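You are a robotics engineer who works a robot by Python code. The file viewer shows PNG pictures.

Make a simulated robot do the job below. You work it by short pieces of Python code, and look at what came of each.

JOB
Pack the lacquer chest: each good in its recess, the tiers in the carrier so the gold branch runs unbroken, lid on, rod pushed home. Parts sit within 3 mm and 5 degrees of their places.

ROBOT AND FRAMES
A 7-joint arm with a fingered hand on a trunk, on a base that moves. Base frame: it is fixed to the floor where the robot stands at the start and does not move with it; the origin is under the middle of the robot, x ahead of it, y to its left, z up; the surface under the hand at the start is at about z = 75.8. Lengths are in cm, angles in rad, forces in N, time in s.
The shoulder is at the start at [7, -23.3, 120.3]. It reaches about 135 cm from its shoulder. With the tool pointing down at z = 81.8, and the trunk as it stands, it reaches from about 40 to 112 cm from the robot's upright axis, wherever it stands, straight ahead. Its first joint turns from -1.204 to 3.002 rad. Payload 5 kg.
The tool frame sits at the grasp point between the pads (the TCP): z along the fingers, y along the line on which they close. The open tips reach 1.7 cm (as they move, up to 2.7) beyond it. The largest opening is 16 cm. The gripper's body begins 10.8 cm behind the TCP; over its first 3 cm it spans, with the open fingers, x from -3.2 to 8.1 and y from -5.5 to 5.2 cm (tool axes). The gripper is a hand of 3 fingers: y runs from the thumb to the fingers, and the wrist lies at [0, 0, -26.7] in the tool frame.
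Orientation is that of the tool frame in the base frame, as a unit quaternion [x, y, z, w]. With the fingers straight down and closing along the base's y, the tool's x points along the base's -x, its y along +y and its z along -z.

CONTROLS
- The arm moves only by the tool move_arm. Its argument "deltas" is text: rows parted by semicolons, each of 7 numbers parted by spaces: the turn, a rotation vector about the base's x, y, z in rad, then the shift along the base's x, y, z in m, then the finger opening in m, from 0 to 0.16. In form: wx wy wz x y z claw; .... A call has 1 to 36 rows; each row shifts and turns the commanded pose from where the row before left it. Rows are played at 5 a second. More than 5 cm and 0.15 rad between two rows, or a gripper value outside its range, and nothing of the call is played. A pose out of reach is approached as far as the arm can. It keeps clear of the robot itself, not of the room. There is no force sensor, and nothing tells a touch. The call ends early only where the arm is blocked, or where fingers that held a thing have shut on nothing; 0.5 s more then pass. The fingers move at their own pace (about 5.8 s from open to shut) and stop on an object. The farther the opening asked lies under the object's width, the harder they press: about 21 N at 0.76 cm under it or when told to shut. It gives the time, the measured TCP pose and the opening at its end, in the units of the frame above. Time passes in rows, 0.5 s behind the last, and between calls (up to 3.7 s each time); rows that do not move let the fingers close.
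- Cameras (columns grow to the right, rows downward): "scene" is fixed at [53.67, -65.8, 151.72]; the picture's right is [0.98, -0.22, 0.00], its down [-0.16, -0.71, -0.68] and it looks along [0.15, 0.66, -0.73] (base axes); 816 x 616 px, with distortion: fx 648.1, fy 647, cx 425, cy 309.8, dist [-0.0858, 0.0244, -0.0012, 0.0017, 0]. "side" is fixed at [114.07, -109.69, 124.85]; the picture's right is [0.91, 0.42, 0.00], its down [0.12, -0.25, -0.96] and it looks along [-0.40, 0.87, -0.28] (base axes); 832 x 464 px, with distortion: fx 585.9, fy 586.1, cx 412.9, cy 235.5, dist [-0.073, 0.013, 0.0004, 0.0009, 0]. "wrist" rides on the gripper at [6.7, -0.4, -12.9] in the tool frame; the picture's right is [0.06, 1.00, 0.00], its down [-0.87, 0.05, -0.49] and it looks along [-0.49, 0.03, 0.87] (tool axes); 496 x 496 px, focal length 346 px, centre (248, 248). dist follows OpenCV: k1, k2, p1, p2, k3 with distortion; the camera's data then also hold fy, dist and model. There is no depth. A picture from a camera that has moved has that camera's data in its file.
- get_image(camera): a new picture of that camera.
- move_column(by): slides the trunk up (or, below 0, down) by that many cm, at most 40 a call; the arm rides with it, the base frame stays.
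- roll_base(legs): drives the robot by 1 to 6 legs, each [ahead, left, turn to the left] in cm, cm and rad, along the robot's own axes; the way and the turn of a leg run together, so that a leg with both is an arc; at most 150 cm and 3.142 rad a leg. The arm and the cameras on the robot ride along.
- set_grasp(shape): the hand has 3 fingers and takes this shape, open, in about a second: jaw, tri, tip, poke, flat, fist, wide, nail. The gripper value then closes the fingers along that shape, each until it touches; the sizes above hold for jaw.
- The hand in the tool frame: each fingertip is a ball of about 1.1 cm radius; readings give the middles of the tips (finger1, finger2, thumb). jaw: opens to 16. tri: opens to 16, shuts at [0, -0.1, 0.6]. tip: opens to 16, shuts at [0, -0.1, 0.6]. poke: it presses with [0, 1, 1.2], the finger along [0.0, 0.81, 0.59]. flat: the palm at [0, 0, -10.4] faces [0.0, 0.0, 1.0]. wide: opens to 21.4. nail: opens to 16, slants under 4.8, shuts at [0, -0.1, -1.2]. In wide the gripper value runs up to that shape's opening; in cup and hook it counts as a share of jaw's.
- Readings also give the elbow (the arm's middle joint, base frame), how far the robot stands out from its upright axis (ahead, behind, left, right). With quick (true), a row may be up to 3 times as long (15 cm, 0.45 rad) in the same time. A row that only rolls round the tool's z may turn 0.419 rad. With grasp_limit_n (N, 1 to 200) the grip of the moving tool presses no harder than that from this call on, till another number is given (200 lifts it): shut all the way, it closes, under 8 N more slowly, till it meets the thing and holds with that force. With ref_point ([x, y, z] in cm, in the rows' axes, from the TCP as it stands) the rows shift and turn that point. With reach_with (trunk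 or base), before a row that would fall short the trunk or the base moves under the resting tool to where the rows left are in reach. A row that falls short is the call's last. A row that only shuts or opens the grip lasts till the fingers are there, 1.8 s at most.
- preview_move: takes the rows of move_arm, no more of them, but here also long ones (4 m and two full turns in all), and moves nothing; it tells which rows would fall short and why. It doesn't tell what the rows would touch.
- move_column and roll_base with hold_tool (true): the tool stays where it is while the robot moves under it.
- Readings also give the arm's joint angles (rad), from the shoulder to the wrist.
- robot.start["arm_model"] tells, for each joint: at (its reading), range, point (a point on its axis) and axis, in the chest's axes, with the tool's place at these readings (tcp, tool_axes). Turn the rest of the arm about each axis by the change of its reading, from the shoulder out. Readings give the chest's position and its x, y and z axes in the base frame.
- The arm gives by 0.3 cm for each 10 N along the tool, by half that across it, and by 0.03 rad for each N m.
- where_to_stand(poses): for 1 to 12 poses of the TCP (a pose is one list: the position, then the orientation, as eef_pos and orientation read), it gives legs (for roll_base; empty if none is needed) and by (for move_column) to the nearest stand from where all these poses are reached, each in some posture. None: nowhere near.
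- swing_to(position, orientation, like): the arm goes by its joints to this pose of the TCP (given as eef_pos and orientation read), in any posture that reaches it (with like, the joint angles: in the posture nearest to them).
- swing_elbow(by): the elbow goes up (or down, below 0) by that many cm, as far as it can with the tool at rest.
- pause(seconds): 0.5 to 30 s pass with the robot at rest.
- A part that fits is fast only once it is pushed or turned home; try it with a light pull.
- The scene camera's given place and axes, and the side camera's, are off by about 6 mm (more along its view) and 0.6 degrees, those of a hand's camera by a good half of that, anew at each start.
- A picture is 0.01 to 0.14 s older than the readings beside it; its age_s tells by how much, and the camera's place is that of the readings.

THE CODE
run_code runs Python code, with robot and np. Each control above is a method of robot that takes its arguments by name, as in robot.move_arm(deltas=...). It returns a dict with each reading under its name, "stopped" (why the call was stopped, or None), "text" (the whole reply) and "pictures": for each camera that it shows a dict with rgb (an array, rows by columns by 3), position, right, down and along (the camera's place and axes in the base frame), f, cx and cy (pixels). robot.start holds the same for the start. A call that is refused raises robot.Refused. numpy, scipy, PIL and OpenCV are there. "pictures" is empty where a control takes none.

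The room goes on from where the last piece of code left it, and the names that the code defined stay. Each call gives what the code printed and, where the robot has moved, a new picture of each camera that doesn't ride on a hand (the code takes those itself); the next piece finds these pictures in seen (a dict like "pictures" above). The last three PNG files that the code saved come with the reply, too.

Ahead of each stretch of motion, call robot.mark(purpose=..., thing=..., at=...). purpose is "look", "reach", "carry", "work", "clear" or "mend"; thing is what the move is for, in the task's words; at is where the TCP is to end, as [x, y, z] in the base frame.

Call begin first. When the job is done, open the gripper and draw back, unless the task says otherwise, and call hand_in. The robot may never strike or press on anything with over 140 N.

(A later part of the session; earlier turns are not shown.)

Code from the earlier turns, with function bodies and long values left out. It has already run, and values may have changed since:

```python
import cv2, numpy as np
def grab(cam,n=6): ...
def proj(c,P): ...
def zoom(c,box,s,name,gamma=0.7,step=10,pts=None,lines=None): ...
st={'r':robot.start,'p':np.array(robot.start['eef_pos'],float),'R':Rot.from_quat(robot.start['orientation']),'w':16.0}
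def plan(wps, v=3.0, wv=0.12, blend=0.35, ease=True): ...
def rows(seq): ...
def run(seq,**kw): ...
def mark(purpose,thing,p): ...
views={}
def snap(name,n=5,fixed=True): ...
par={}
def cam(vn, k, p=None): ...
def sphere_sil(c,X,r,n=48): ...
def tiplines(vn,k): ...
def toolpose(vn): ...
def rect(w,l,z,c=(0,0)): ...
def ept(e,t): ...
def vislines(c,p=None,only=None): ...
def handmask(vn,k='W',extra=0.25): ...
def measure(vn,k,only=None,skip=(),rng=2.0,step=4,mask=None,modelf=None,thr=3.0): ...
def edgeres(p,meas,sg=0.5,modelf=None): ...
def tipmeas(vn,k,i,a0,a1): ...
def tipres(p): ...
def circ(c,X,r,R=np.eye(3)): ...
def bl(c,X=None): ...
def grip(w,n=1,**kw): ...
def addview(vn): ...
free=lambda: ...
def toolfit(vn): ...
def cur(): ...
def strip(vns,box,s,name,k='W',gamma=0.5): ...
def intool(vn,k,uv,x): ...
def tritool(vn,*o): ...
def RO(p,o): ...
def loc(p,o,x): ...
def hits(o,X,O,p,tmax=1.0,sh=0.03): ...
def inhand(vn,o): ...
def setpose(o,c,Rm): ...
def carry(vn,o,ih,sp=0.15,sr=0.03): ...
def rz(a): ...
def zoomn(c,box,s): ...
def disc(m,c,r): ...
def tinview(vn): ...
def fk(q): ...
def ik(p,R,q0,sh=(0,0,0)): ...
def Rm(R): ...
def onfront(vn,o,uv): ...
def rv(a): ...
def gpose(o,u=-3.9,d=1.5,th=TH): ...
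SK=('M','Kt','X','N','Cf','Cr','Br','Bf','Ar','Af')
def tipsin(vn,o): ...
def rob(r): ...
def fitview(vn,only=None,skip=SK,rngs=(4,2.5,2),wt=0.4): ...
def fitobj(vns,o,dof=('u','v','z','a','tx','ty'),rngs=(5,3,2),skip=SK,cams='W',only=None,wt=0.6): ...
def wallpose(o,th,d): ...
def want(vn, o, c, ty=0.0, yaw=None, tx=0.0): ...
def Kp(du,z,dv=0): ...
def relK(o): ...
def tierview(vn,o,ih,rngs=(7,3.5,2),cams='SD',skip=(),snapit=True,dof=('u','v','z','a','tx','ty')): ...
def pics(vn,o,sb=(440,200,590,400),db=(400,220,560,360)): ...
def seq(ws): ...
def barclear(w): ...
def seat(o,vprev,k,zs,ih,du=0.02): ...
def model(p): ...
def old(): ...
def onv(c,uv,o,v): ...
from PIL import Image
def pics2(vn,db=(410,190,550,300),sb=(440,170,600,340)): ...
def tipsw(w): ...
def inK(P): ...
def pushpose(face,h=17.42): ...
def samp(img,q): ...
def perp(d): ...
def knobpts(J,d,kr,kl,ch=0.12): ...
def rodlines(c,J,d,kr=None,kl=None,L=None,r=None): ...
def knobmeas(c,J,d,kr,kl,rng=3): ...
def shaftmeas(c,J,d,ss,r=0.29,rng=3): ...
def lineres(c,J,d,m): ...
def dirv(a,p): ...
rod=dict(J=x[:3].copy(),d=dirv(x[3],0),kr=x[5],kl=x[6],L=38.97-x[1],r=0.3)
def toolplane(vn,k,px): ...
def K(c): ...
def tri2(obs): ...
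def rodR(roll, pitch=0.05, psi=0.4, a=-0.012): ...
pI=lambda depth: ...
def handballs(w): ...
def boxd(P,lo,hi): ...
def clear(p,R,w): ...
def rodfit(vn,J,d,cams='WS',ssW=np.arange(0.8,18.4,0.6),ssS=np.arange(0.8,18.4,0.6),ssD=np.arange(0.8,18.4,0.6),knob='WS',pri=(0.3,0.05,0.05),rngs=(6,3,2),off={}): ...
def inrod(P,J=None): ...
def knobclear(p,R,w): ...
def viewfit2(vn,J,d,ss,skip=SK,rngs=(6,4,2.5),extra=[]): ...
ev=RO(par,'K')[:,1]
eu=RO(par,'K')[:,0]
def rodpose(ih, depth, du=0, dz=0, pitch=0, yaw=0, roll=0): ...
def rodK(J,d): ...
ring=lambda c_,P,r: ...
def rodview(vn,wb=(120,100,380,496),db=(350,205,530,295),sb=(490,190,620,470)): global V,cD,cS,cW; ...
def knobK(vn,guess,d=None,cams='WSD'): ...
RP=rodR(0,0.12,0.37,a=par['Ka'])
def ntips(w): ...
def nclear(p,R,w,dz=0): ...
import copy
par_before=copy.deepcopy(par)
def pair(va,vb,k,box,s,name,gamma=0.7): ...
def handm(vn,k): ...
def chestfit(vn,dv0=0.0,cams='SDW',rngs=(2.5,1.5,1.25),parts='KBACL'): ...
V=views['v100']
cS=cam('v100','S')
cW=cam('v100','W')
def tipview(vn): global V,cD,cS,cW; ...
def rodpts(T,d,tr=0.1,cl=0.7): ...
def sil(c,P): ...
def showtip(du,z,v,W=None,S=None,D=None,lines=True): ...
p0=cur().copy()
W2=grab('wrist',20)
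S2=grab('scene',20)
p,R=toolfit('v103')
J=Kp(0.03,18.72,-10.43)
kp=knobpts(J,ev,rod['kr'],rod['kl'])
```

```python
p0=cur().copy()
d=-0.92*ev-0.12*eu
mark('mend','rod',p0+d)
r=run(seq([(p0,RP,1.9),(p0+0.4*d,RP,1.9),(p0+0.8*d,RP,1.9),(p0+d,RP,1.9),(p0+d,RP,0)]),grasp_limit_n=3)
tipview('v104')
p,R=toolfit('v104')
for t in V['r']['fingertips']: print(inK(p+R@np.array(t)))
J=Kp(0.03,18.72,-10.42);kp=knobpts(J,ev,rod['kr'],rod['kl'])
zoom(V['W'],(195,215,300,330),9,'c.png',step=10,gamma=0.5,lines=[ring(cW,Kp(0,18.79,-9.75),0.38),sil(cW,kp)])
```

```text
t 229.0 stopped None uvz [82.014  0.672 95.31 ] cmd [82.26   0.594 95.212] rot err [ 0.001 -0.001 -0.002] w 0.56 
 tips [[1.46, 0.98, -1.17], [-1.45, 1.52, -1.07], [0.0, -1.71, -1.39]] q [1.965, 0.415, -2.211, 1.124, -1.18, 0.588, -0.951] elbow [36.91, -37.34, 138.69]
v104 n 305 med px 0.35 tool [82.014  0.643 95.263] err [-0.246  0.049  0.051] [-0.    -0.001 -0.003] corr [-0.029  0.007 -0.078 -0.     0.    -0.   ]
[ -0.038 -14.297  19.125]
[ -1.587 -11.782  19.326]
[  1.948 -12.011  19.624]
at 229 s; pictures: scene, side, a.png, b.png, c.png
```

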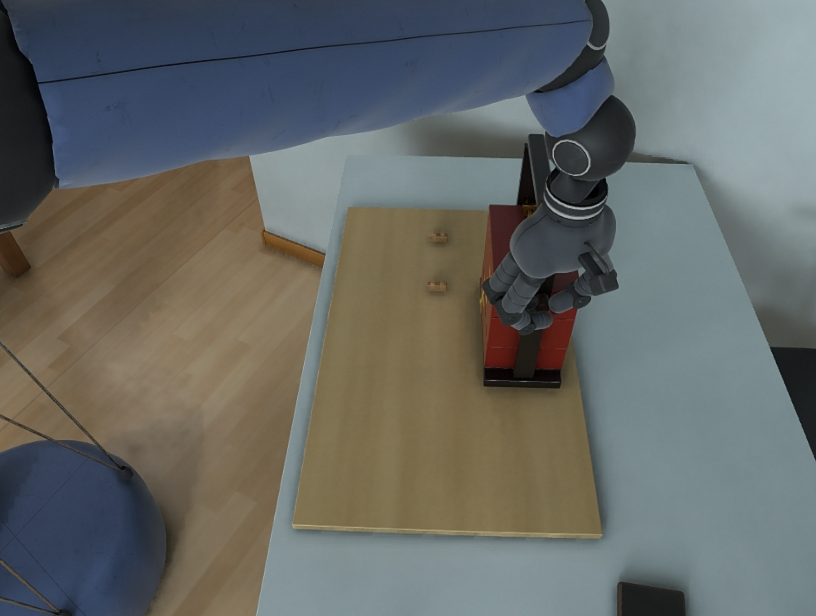

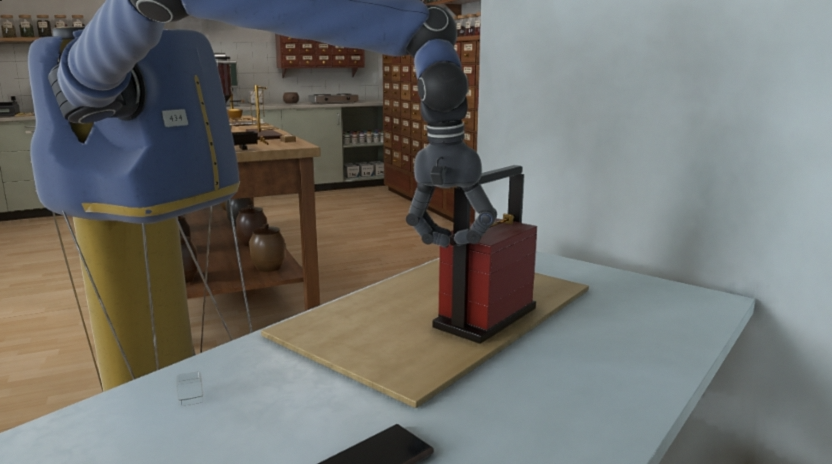

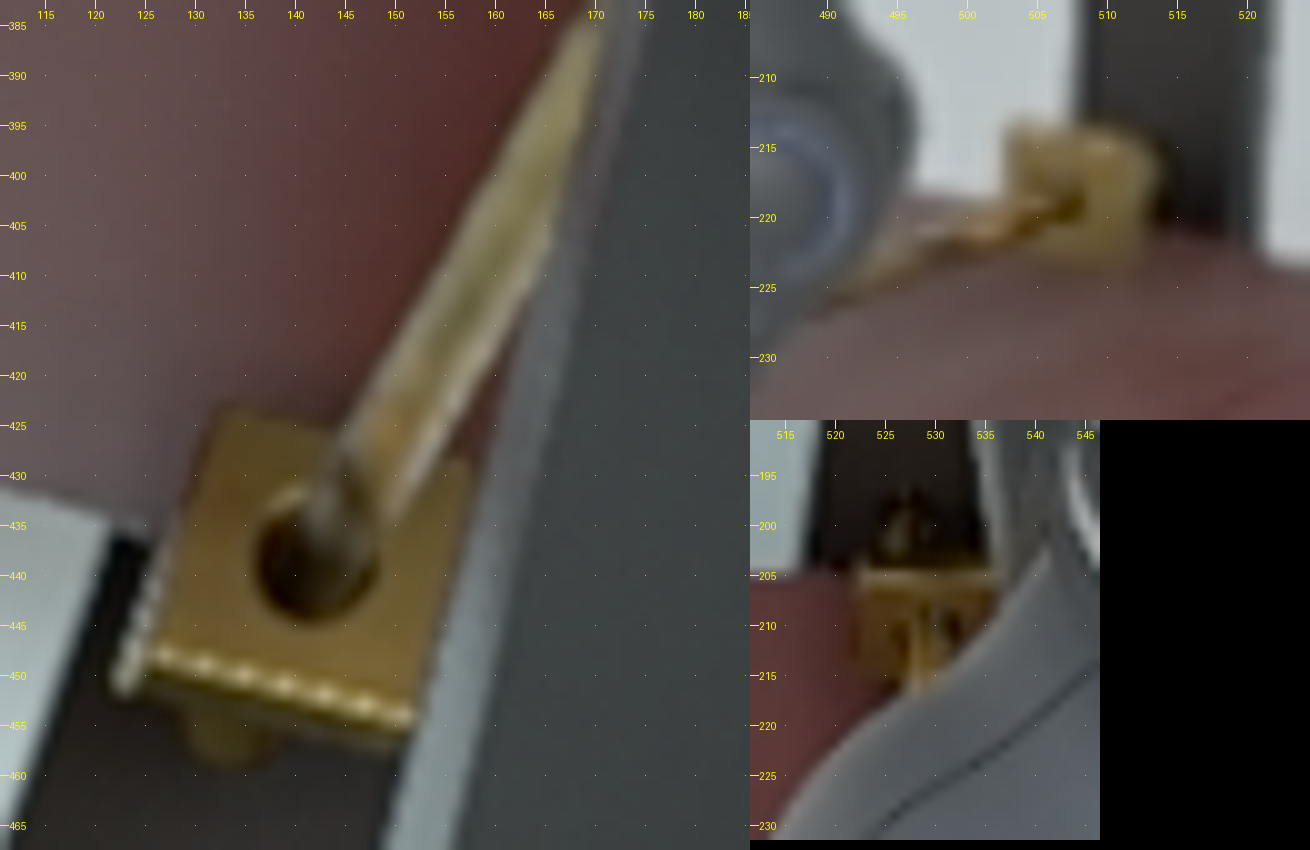

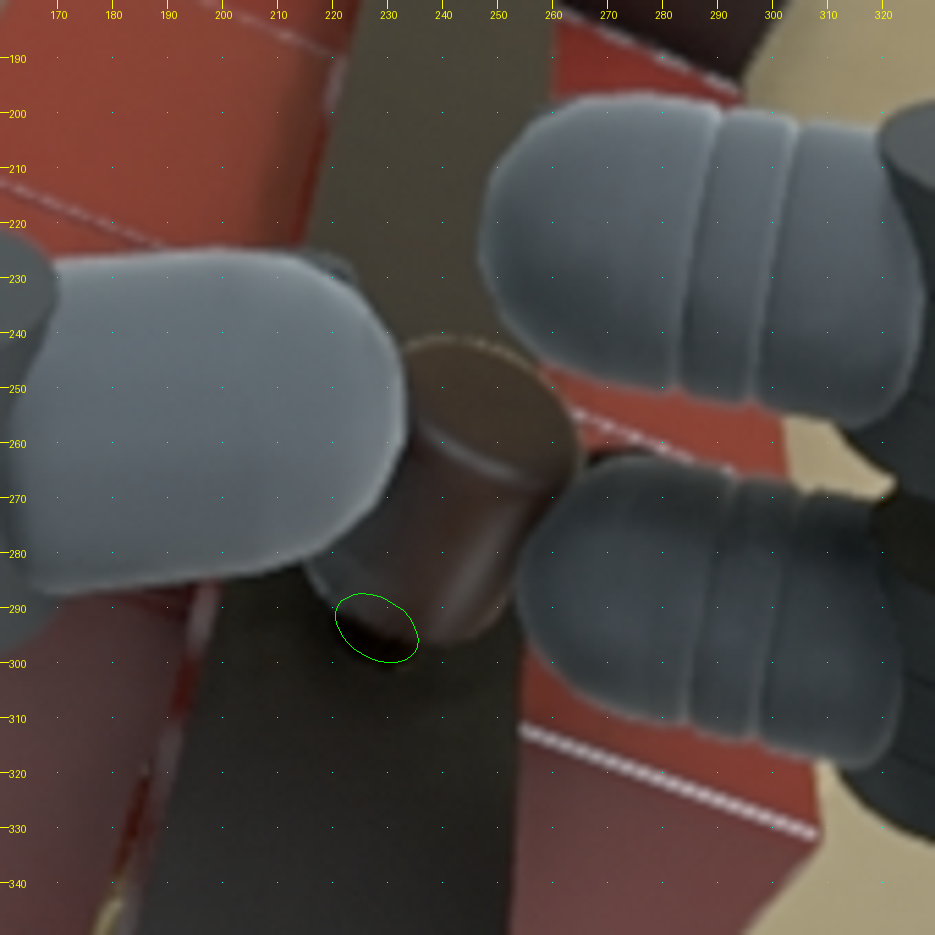

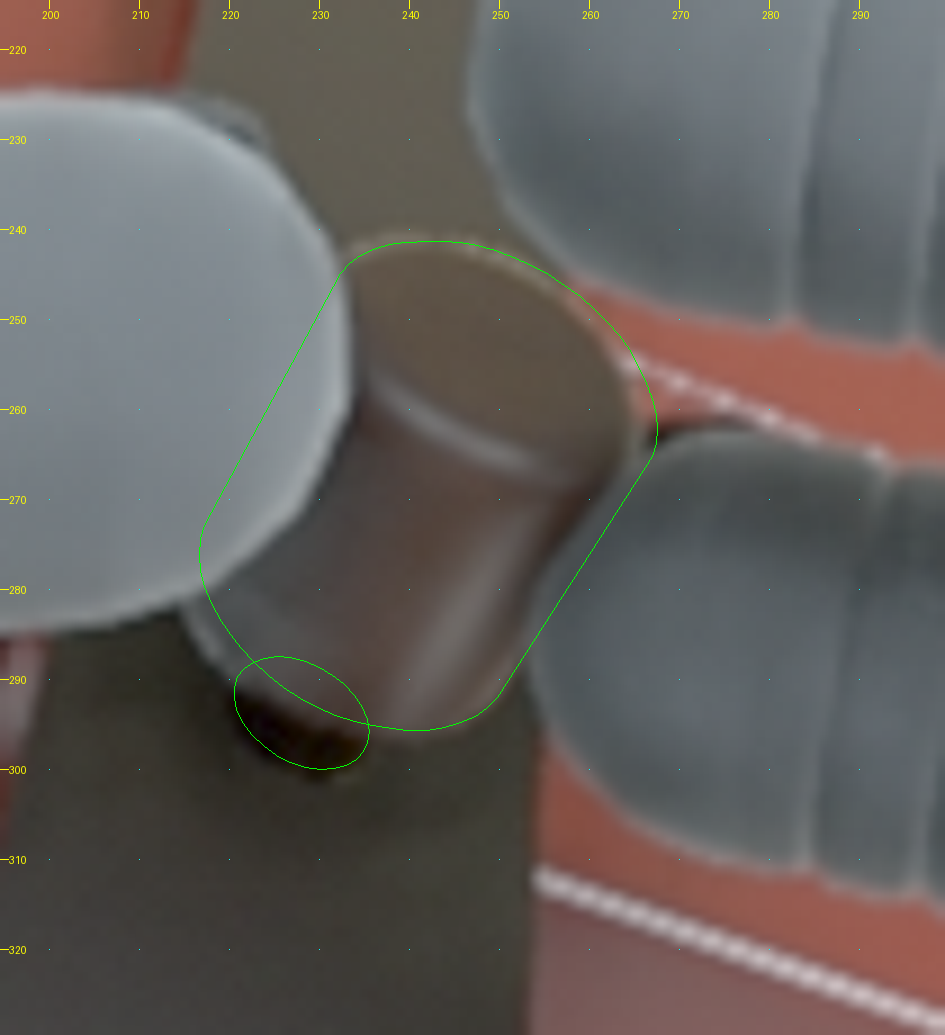

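```python
p0=cur().copy()
d=0.85*ev-0.05*eu+np.array([0,0,-0.03])
mark('work','rod',p0+d)
r=run(seq([(p0+a*d,RP,0) for a in(0.25,0.5,0.72,0.88,1)]))
tipview('v105')
p,R=toolfit('v105')
for t in V['r']['fingertips']: print(inK(p+R@np.array(t)))
J=Kp(0.05,18.72,-9.75);kp=knobpts(J,ev,rod['kr'],rod['kl'])
zoom(V['W'],(195,215,300,330),9,'b.png',step=10,gamma=0.5,lines=[ring(cW,Kp(0,18.79,-9.75),0.38),sil(cW,kp)])
pair('v104','v105','D',(420,155,550,350),5,'c.png')
```

```text
t 230.4 stopped None uvz [81.992  1.451 95.11 ] cmd [82.22   1.445 95.182] rot err [-0.001  0.    -0.005] w 0.58 
 tips [[1.46, 0.98, -1.17], [-1.54, 1.36, -1.08], [0.0, -1.71, -1.39]] q [1.962, 0.407, -2.208, 1.121, -1.18, 0.588, -0.946] elbow [37.17, -36.67, 138.31]
v105 n 330 med px 0.34 tool [81.927  1.324 95.165] err [-0.293 -0.121 -0.017] [ 0.001 -0.    -0.003] corr [-0.039 -0.007 -0.036  0.001  0.001 -0.001]
[ -0.134 -13.618  19.025]
[ -1.565 -10.963  19.257]
[  1.853 -11.335  19.526]
at 230 s; pictures: scene, side, a.png, b.png, c.png
```

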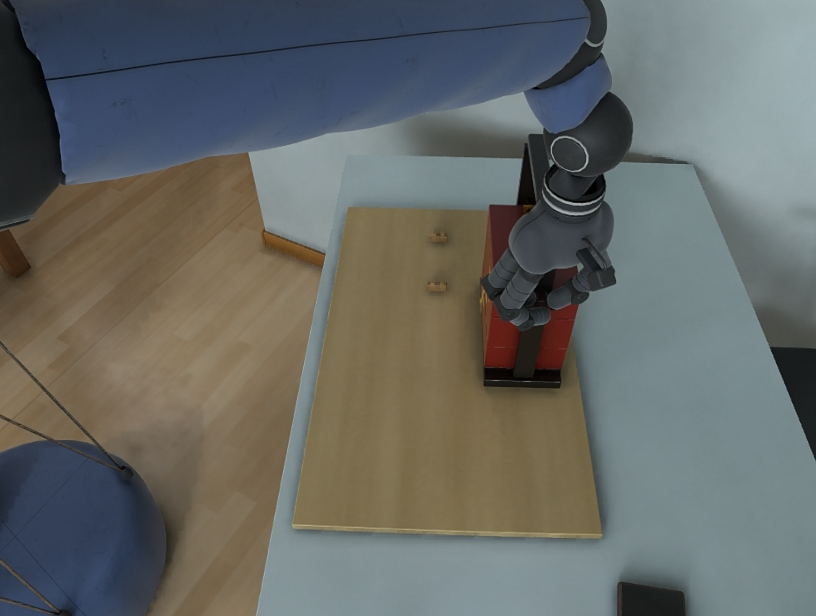

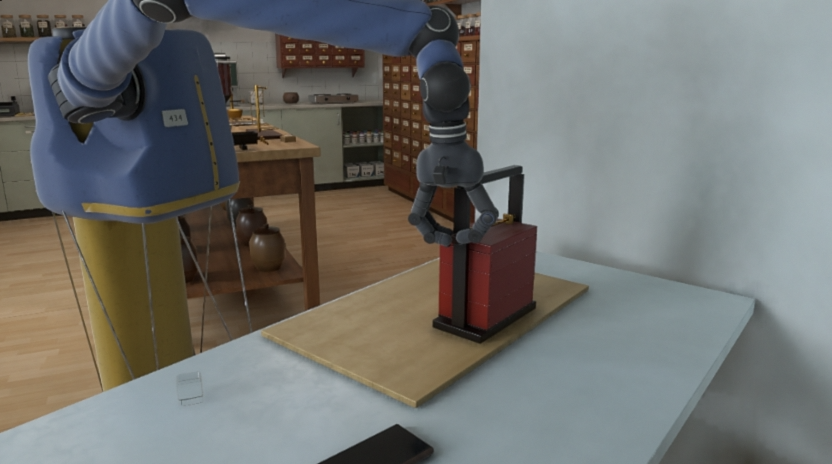

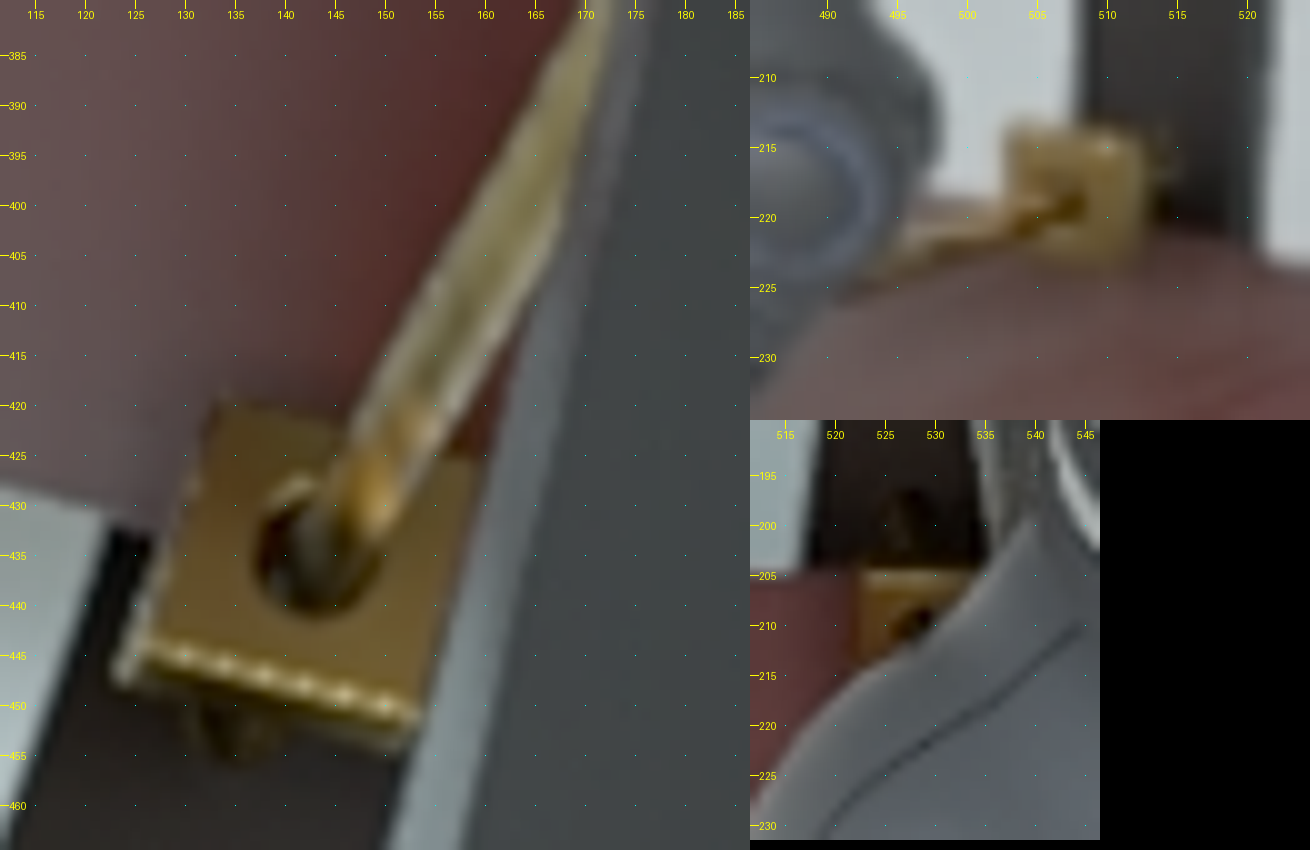

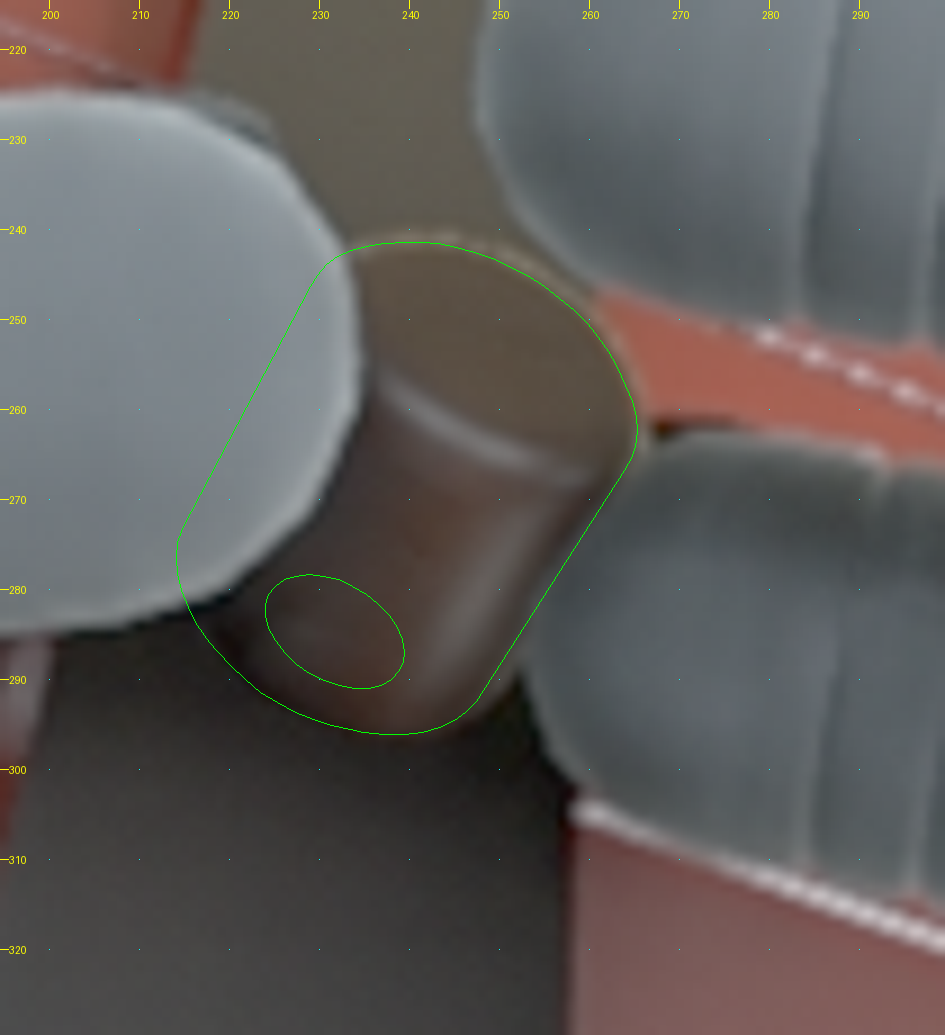

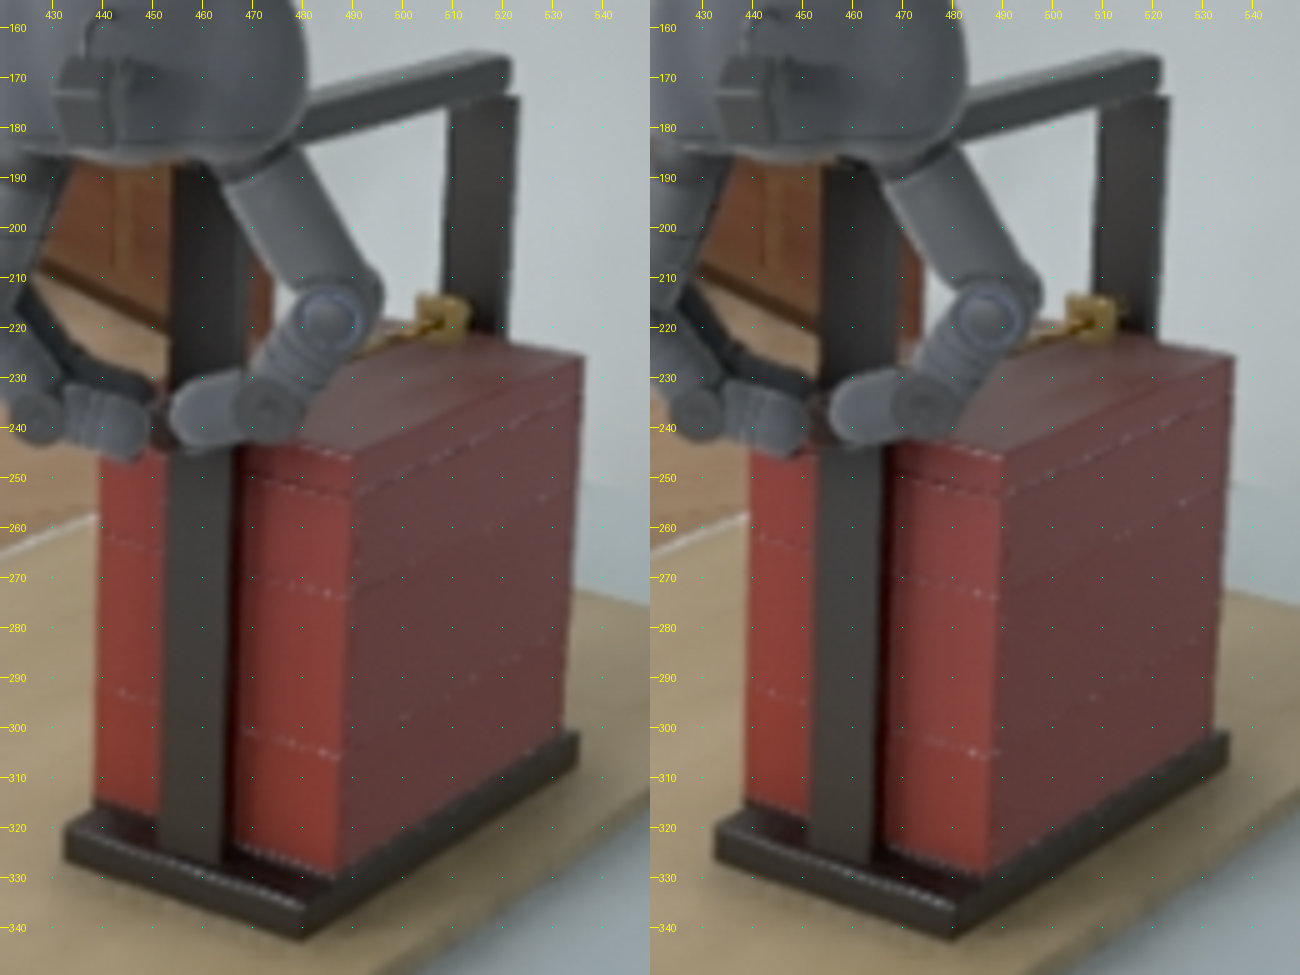

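```python
par_now=copy.deepcopy(par)
E,O=model(par);print([n for n in E if n[0] in 'KLCBAE'])
# per-edge differential offsets (cm along v) between an earlier view and now, fixed cameras
def edgeshift(vn,P,k):
    par.update(P);m=measure(vn,k,skip=SK,rng=1.25,mask=handm(vn,k),step=2);E,O=model(par);c=cam(vn,k);o={}
    for n,t,Q,N in m:
        if len(t)<6: continue
        X=ept(E[n],t);r=((Q-proj(c,X))*N).sum(1);Jm=np.array([((proj(c,X+0.1*e)-proj(c,X))*N).sum(1).mean()*10 for e in(eu,ev,np.array([0,0,1.]))])
        o[n]=(t,r,Jm)
    return o
for k in 'SD':
    a=edgeshift('v74',par_before,k);b=edgeshift('v105',par_now,k)
    for n in a:
        if n in b and n[0] in 'KLCBAE':
            ta,ra,Jm=a[n];tb,rb,_=b[n];ok=np.array([np.min(abs(ta-x))<0.02 for x in tb])
            if ok.sum()<5: continue
            dd=rb[ok]-np.interp(tb[ok],ta,ra)
            print(k,n,ok.sum(),'dpx %.2f +-%.2f'%(np.median(dd),np.std(dd)),'J',Jm.round(1),'dv %.2f'%(np.median(dd)/Jm[1]) if abs(Jm[1])>2 else '', 'abs %.2f'%np.median(rb))
par.update(par_now)
for o in 'BACL': relK(o)
```

```text
['At0', 'At1', 'At2', 'At3', 'Ab0', 'Ab1', 'Ab2', 'Ab3', 'Av0', 'Av1', 'Av2', 'Av3', 'Ai0', 'Ai1', 'Ai2', 'Ai3', 'An0', 'An1', 'An2', 'An3', 'Ar', 'Af', 'Bt0', 'Bt1', 'Bt2', 'Bt3', 'Bb0', 'Bb1', 'Bb2', 'Bb3', 'Bv0', 'Bv1', 'Bv2', 'Bv3', 'Bi0', 'Bi1', 'Bi2', 'Bi3', 'Bn0', 'Bn1', 'Bn2', 'Bn3', 'Br0', 'Br1', 'Br2', 'Br3', 'Bf0', 'Bf1', 'Bf2', 'Bf3', 'Ct0', 'Ct1', 'Ct2', 'Ct3', 'Cb0', 'Cb1', 'Cb2', 'Cb3', 'Cv0', 'Cv1', 'Cv2', 'Cv3', 'Ci0', 'Ci1', 'Ci2', 'Ci3', 'Cn0', 'Cn1', 'Cn2', 'Cn3', 'Cr', 'Cf', 'Lt0', 'Lt1', 'Lt2', 'Lt3', 'Lb0', 'Lb1', 'Lb2', 'Lb3', 'Lv0', 'Lv1', 'Lv2', 'Lv3', 'Kt0', 'Kt1', 'Kt2', 'Kt3', 'Kb0', 'Kb1', 'Kb2', 'Kb3', 'Kv0', 'Kv1', 'Kv2', 'Kv3', 'Kl0', 'Kl1', 'Kl2', 'Kl3', 'Kj0', 'Kj1',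 'Kj2', 'Kj3', 'Lev0', 'Let0', 'Leb0', 'Lev1', 'Let1', 'Leb1', 'Lev2', 'Let2', 'Leb2', 'Lev3', 'Let3', 'Leb3', 'LEv0', 'LEt0', 'LEb0', 'LEv1', 'LEt1', 'LEb1', 'LEv2', 'LEt2', 'LEb2', 'LEv3', 'LEt3', 'LEb3']
S At3 7 dpx -0.12 +-0.10 J [-7.3 -0.  -0.8]  abs 0.65
S Ab0 12 dpx -0.30 +-0.12 J [-0.  -5.7 -4.6] dv 0.05 abs 0.76
S Ab3 21 dpx -0.15 +-0.12 J [-6.9 -0.  -0.7]  abs -0.42
S Av0 14 dpx 0.16 +-0.06 J [ 7.5 -0.9 -0. ]  abs 0.12
S Av1 14 dpx -0.03 +-0.09 J [ 7.3 -2.3 -0. ] dv 0.01 abs 0.38
S Av3 14 dpx -0.02 +-0.23 J [ 6.6 -0.6 -0. ]  abs -0.17
S Bt0 12 dpx -0.30 +-0.12 J [ 0.  -5.7 -4.6] dv 0.05 abs 0.54
S Bt3 22 dpx -0.14 +-0.47 J [-6.9 -0.  -0.7]  abs -0.68
S Bb0 25 dpx -0.36 +-0.43 J [ 0.  -5.6 -4.3] dv 0.06 abs 0.39
S Bb3 37 dpx -0.11 +-0.19 J [-6.7 -0.  -0.6]  abs 0.08
S Bv0 10 dpx 0.10 +-0.10 J [ 7.2 -0.8  0. ]  abs -0.14
S Bv1 10 dpx -0.06 +-0.09 J [ 7.  -2.2  0. ] dv 0.03 abs 0.01
S Cb3 7 dpx -0.11 +-0.10 J [-7.3 -0.  -0.8]  abs 0.62
S Cv1 7 dpx -0.20 +-0.05 J [ 7.6 -2.4  0. ] dv 0.08 abs 0.01
S Cv3 8 dpx -0.08 +-0.06 J [ 6.9 -0.7  0. ]  abs 0.04
S Lt2 12 dpx 0.23 +-0.15 J [-0.   4.4  5.6] dv 0.05 abs 0.26
S Lt3 26 dpx -0.12 +-0.35 J [-7.6 -0.  -0.9]  abs -0.31
S Lb3 5 dpx -0.48 +-0.21 J [-7.5 -0.  -0.9]  abs -1.28
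S Kb0 38 dpx -0.42 +-0.15 J [-0.  -5.8 -4.1] dv 0.07 abs -0.22
S Kb3 36 dpx -0.10 +-0.28 J [-6.6  0.  -0.6]  abs -1.12
S Kl0 27 dpx -0.35 +-0.42 J [-0.  -5.6 -4.3] dv 0.06 abs 0.10
S Kl3 39 dpx -0.12 +-0.40 J [-6.7  0.  -0.6]  abs -0.12
D At0 8 dpx 0.10 +-0.88 J [-0.  -2.2 -5.1] dv -0.04 abs 0.34
D Av1 15 dpx 0.41 +-0.11 J [ 4.9  3.1 -0. ] dv 0.13 abs 0.65
D Av2 14 dpx 0.18 +-0.18 J [ 4.6  2.4 -0. ] dv 0.07 abs 0.29
D Bt0 7 dpx -0.24 +-0.90 J [ 0.  -2.5 -4.9] dv 0.10 abs 1.16
D Bb0 12 dpx -0.59 +-0.36 J [ 0.  -2.6 -4.7] dv 0.22 abs 1.04
D Bb1 26 dpx 0.09 +-0.24 J [ 3.5 -0.  -4. ]  abs 0.36
D Bv0 11 dpx 0.65 +-0.11 J [ 4.2  3.2 -0. ] dv 0.20 abs 0.69
D Bv1 11 dpx 0.68 +-0.19 J [ 4.8  3.  -0. ] dv 0.22 abs 0.75
D Bv2 10 dpx 0.44 +-0.18 J [ 4.5  2.4 -0. ] dv 0.18 abs 0.27
D Ct1 24 dpx 0.09 +-0.34 J [ 2.9 -0.  -4.7]  abs 0.47
D Cb0 6 dpx 0.21 +-0.48 J [ 0.  -2.2 -5.1] dv -0.10 abs 0.23
D Cv0 7 dpx 0.94 +-0.03 J [ 4.3  3.3 -0. ] dv 0.28 abs 0.94
D Cv1 9 dpx 0.59 +-0.12 J [ 4.9  3.1 -0. ] dv 0.19 abs 0.86
D Cv2 8 dpx 0.19 +-0.07 J [ 4.6  2.4 -0. ] dv 0.08 abs 0.47
D Lt1 24 dpx 0.04 +-0.45 J [ 2.8  0.  -4.8]  abs -0.66
D Lt2 14 dpx 0.00 +-0.09 J [-0.   1.5  4.8]  abs 0.23
D Lb1 23 dpx 0.01 +-0.36 J [ 2.9  0.  -4.7]  abs 0.91
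D Kb0 25 dpx -0.26 +-0.10 J [-0.  -2.8 -4.7] dv 0.09 abs -0.02
D Kb1 33 dpx 0.03 +-0.11 J [ 3.6 -0.  -3.9]  abs -0.04
D Kl0 17 dpx -0.56 +-0.31 J [-0.  -2.7 -4.8] dv 0.21 abs 0.43
D Kl1 27 dpx 0.12 +-0.26 J [ 3.6 -0.  -4. ]  abs 0.15
B in carrier frame [ 0.031 -0.048  1.734] yaw 0.0001 tx -0.0080 ty -0.0040
A in carrier frame [0.033 0.012 6.352] yaw 0.0009 tx -0.0011 ty 0.0012
C in carrier frame [ 0.047 -0.021 12.348] yaw 0.0024 tx -0.0016 ty -0.0002
L in carrier frame [ 0.066  0.186 16.03 ] yaw 0.0020 tx 0.0000 ty 0.0000
at 230 s; pictures: none, as the robot has not moved
```

```python
p0=cur().copy();pf,Rf=toolfit('v105')
for w,b in[(0.6,0),(2.6,0),(3.5,1.5),(5,5),(7,12)]: print(w,b,clear(pf-b*ev,RP,w))
pe=p0-13*ev-3*eu+np.array([0,0,6])
mark('clear','rod',pe)
sq=seq([(p0,RP,2.6)])
w_old=st['w'];st['w']=2.6
pl=plan([(p0-4.5*ev+np.array([0,0,0.3]),RP,4.2),(pe,RP,7.0)],v=2.2)
st['w']=w_old
print(robot.preview_move(deltas=rows(sq+pl))['text'][:300])
r=run(sq+pl)
snap('v106',n=10);addview('v106')
for o in 'KBACL': par[o+'v']+=0.06
fitview('v106');V=views['v106'];cS=cam('v106','S');cD=cam('v106','D');cW=cam('v106','W')
J=knobK('v106',Kp(0.03,18.72,-9.75))
zoom(V['W'],(0,150,400,496),2.8,'a.png',step=50)
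zoom(V['D'],(420,155,550,350),5.5,'b.png')
zoom(V['S'],(465,125,600,400),4,'c.png')
```

```text
0.6 0 {'stack': 1.2, 'post': -0.04, 'bar': 0.7, 'base': 14.36}
2.6 0 {'stack': 1.09, 'post': 0.38, 'bar': 0.7, 'base': 14.36}
3.5 1.5 {'stack': 2.43, 'post': 1.67, 'bar': 1.25, 'base': 14.51}
5 5 {'stack': 5.61, 'post': 4.64, 'bar': 3.91, 'base': 15.24}
7 12 {'stack': 12.17, 'post': 10.85, 'bar': 10.5, 'base': 18.37}
every row is in reach
fingertips at the last pose, as now bent (base frame): [[72.7, -32.1, 102.1], [72.0, -29.2, 102.3], [75.3, -30.4, 102.5]]
t 234.1 stopped None uvz [ 78.912 -11.481 101.27 ] cmd [ 79.064 -11.518 101.182] rot err [ 0.003 -0.002 -0.002] w 6.97 
 tips [[1.52, 4.54, 0.45], [-1.46, 4.49, 0.51], [0.03, -4.67, 0.24]] q [2.103, 0.599, -2.251, 1.286, -1.236, 0.583, -1.025] elbow [30.09, -46.58, 143.01]
v106 n 250 med px 0.25 tool [ 78.837 -11.478 101.315] err [-0.227  0.04   0.133] [ 0.004 -0.002 -0.001] corr [-0.046  0.047  0.007  0.002 -0.001  0.   ]
numpy/_core/fromnumeric.py:3860: RuntimeWarning: Mean of empty slice.
  return _methods._mean(a, axis=axis, dtype=dtype,
numpy/_core/_methods.py:144: RuntimeWarning: invalid value encountered in scalar divide
  ret = ret.dtype.type(ret / rcount)
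v106 knob face [ 0.03 -9.75 18.72] {'W': 6, 'S': 0, 'D': 0}
at 234 s; pictures: scene, side, a.png, b.png, c.png
```

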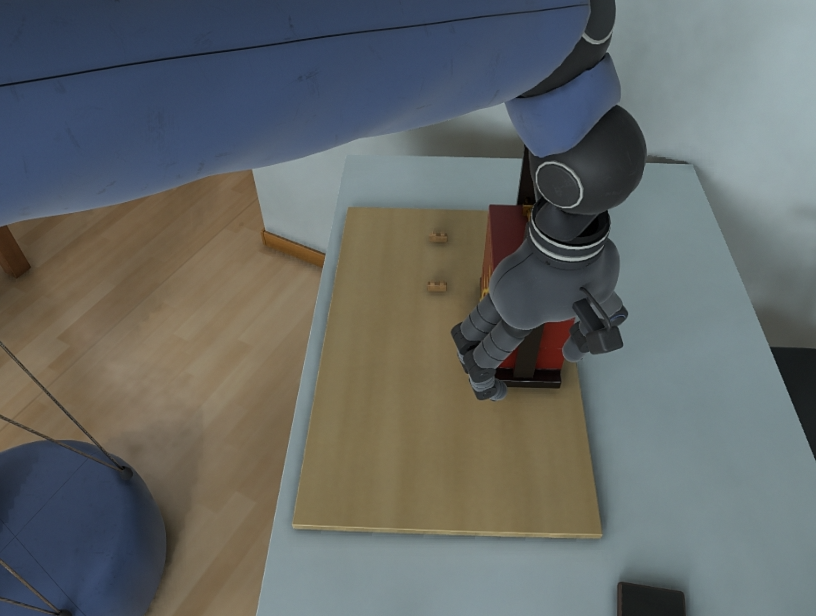

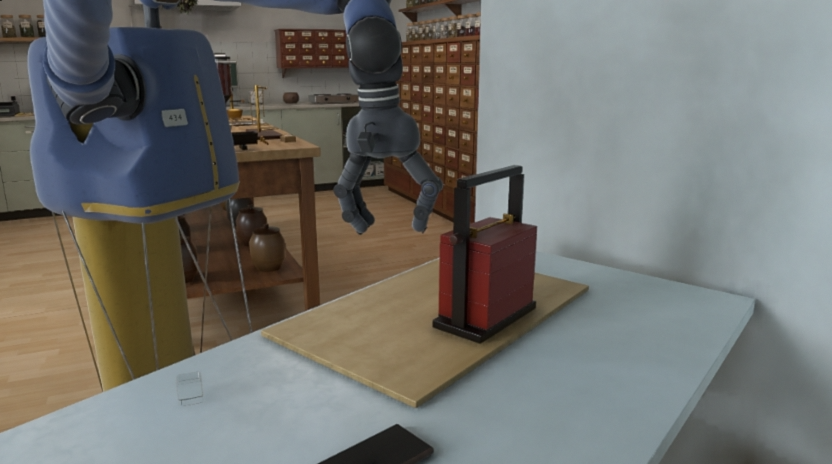

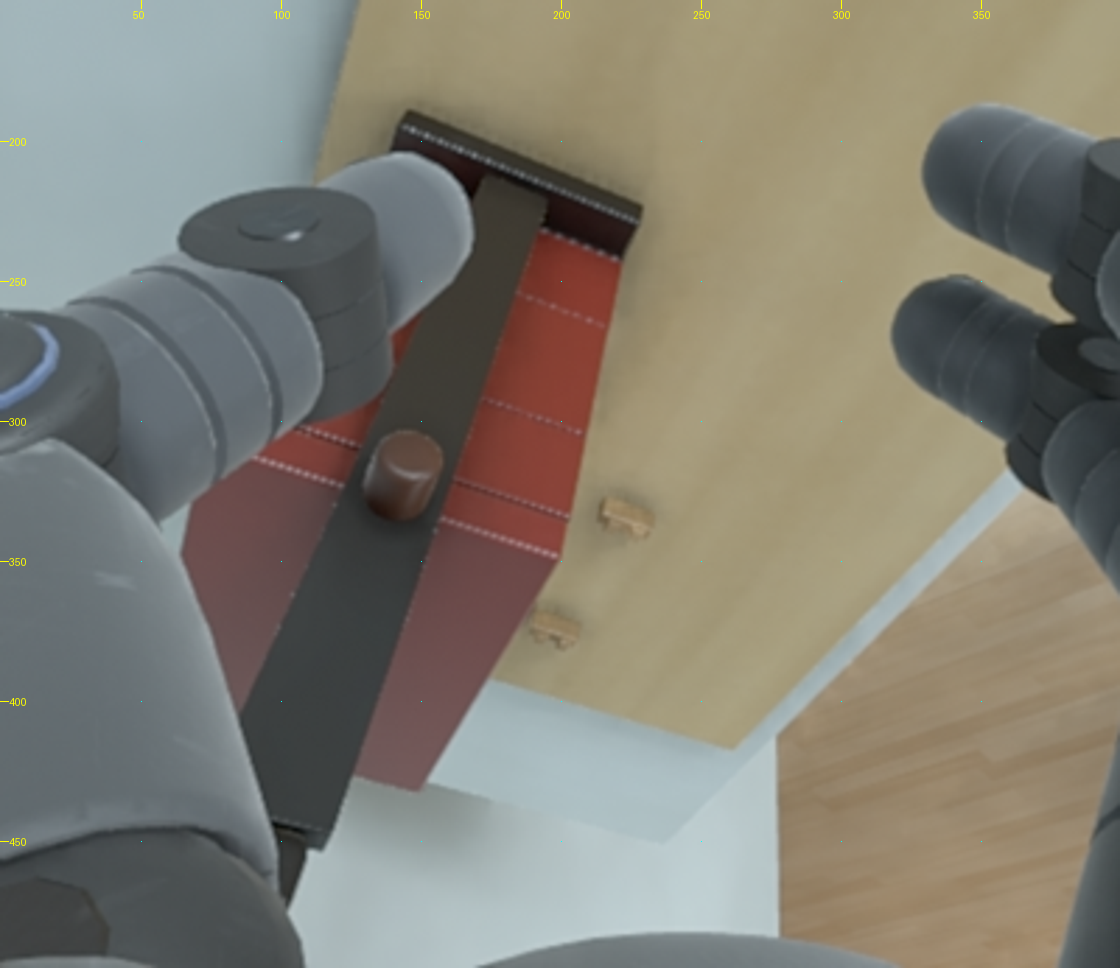

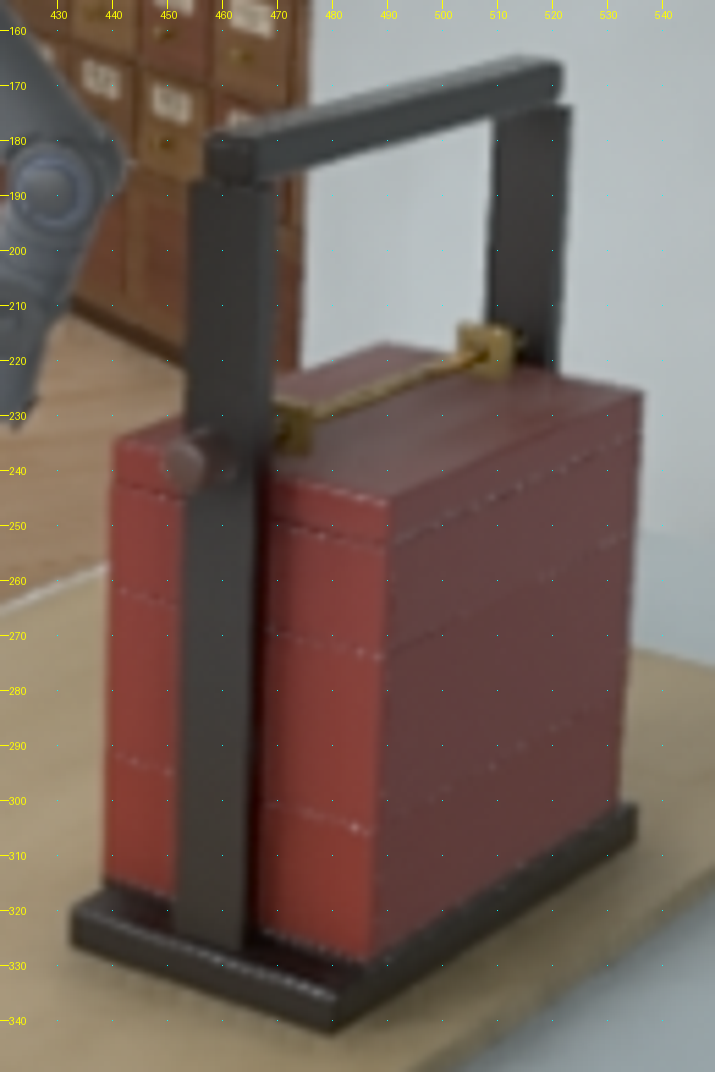

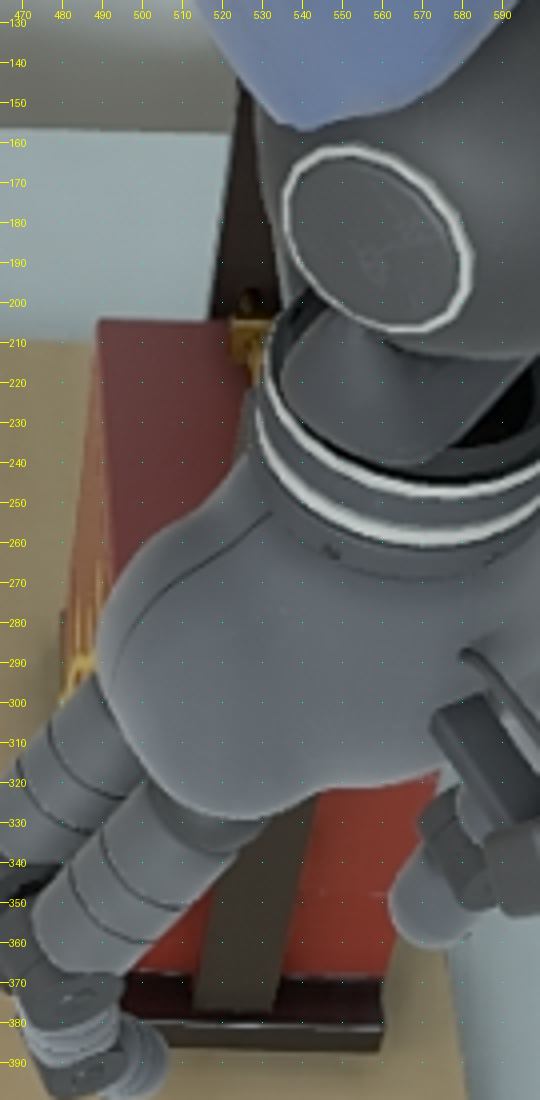

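```python
ims=[]
for c,im,box,s in[(cW,V['W'],(120,295,170,345),12),(cD,V['D'],(441,225,466,250),24)]:
    col=[]
    for g in(None,0,0.3):
        L=None if g is None else [sil(c,knobpts(Kp(0.03,18.72,-9.75-g),ev,rod['kr'],rod['kl']))]
        zoom(im,box,s*0.8,'t1.png',step=5,lines=L,gamma=0.55);col.append(np.array(Image.open('t1.png'))[:480,:480])
    ims.append(np.hstack(col))
import os;os.remove('t1.png')
Image.fromarray(np.vstack(ims)).save('a.png')
P0=robot.start['pictures']
Image.fromarray(np.hstack([P0['scene']['rgb'],V['S']['rgb'].astype(np.uint8)])).save('b.png')
Image.fromarray(np.hstack([P0['side']['rgb'],V['D']['rgb'].astype(np.uint8)])).save('c.png')
par_now=copy.deepcopy(par)
for k in 'SD':
    a=edgeshift('v74',par_before,k);b=edgeshift('v106',par_now,k)
    for n in a:
        if n in b and (n[0] in 'KL' or n[1]=='v'):
            ta,ra,Jm=a[n];tb,rb,_=b[n];ok=np.array([np.min(abs(ta-x))<0.03 for x in tb])
            if ok.sum()<5 or abs(Jm[1])<1.4: continue
            dd=rb[ok]-np.interp(tb[ok],ta,ra)
            print(k,n,ok.sum(),'dpx %.2f +-%.2f'%(np.median(dd),np.std(dd)),'dv %.2f'%(np.median(dd)/Jm[1]))
par.update(par_now)
for o in 'BACL': relK(o)
```

```text
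S Lt2 10 dpx -0.02 +-0.15 dv -0.00
S Kb0 25 dpx -0.07 +-0.16 dv 0.01
S Kl0 14 dpx -0.23 +-0.47 dv 0.04
D Av1 15 dpx 0.24 +-0.12 dv 0.08
D Av2 14 dpx 0.02 +-0.18 dv 0.01
D Bv0 11 dpx 0.46 +-0.09 dv 0.14
D Bv1 11 dpx 0.37 +-0.20 dv 0.12
D Bv2 10 dpx 0.29 +-0.18 dv 0.12
D Cv0 9 dpx 0.72 +-0.04 dv 0.22
D Cv1 9 dpx 0.34 +-0.09 dv 0.11
D Cv2 8 dpx 0.05 +-0.07 dv 0.02
D Lt2 18 dpx -0.09 +-0.08 dv -0.06
D Lb0 8 dpx 0.29 +-0.30 dv -0.15
D Kb0 25 dpx -0.09 +-0.09 dv 0.03
D Kl0 17 dpx -0.33 +-0.28 dv 0.12
B in carrier frame [ 0.031 -0.048  1.734] yaw 0.0001 tx -0.0080 ty -0.0040
A in carrier frame [0.033 0.012 6.352] yaw 0.0009 tx -0.0011 ty 0.0012
C in carrier frame [ 0.047 -0.021 12.348] yaw 0.0024 tx -0.0016 ty -0.0002
L in carrier frame [ 0.066  0.186 16.03 ] yaw 0.0020 tx 0.0000 ty 0.0000
at 234 s; pictures: a.png, b.png, c.png
```

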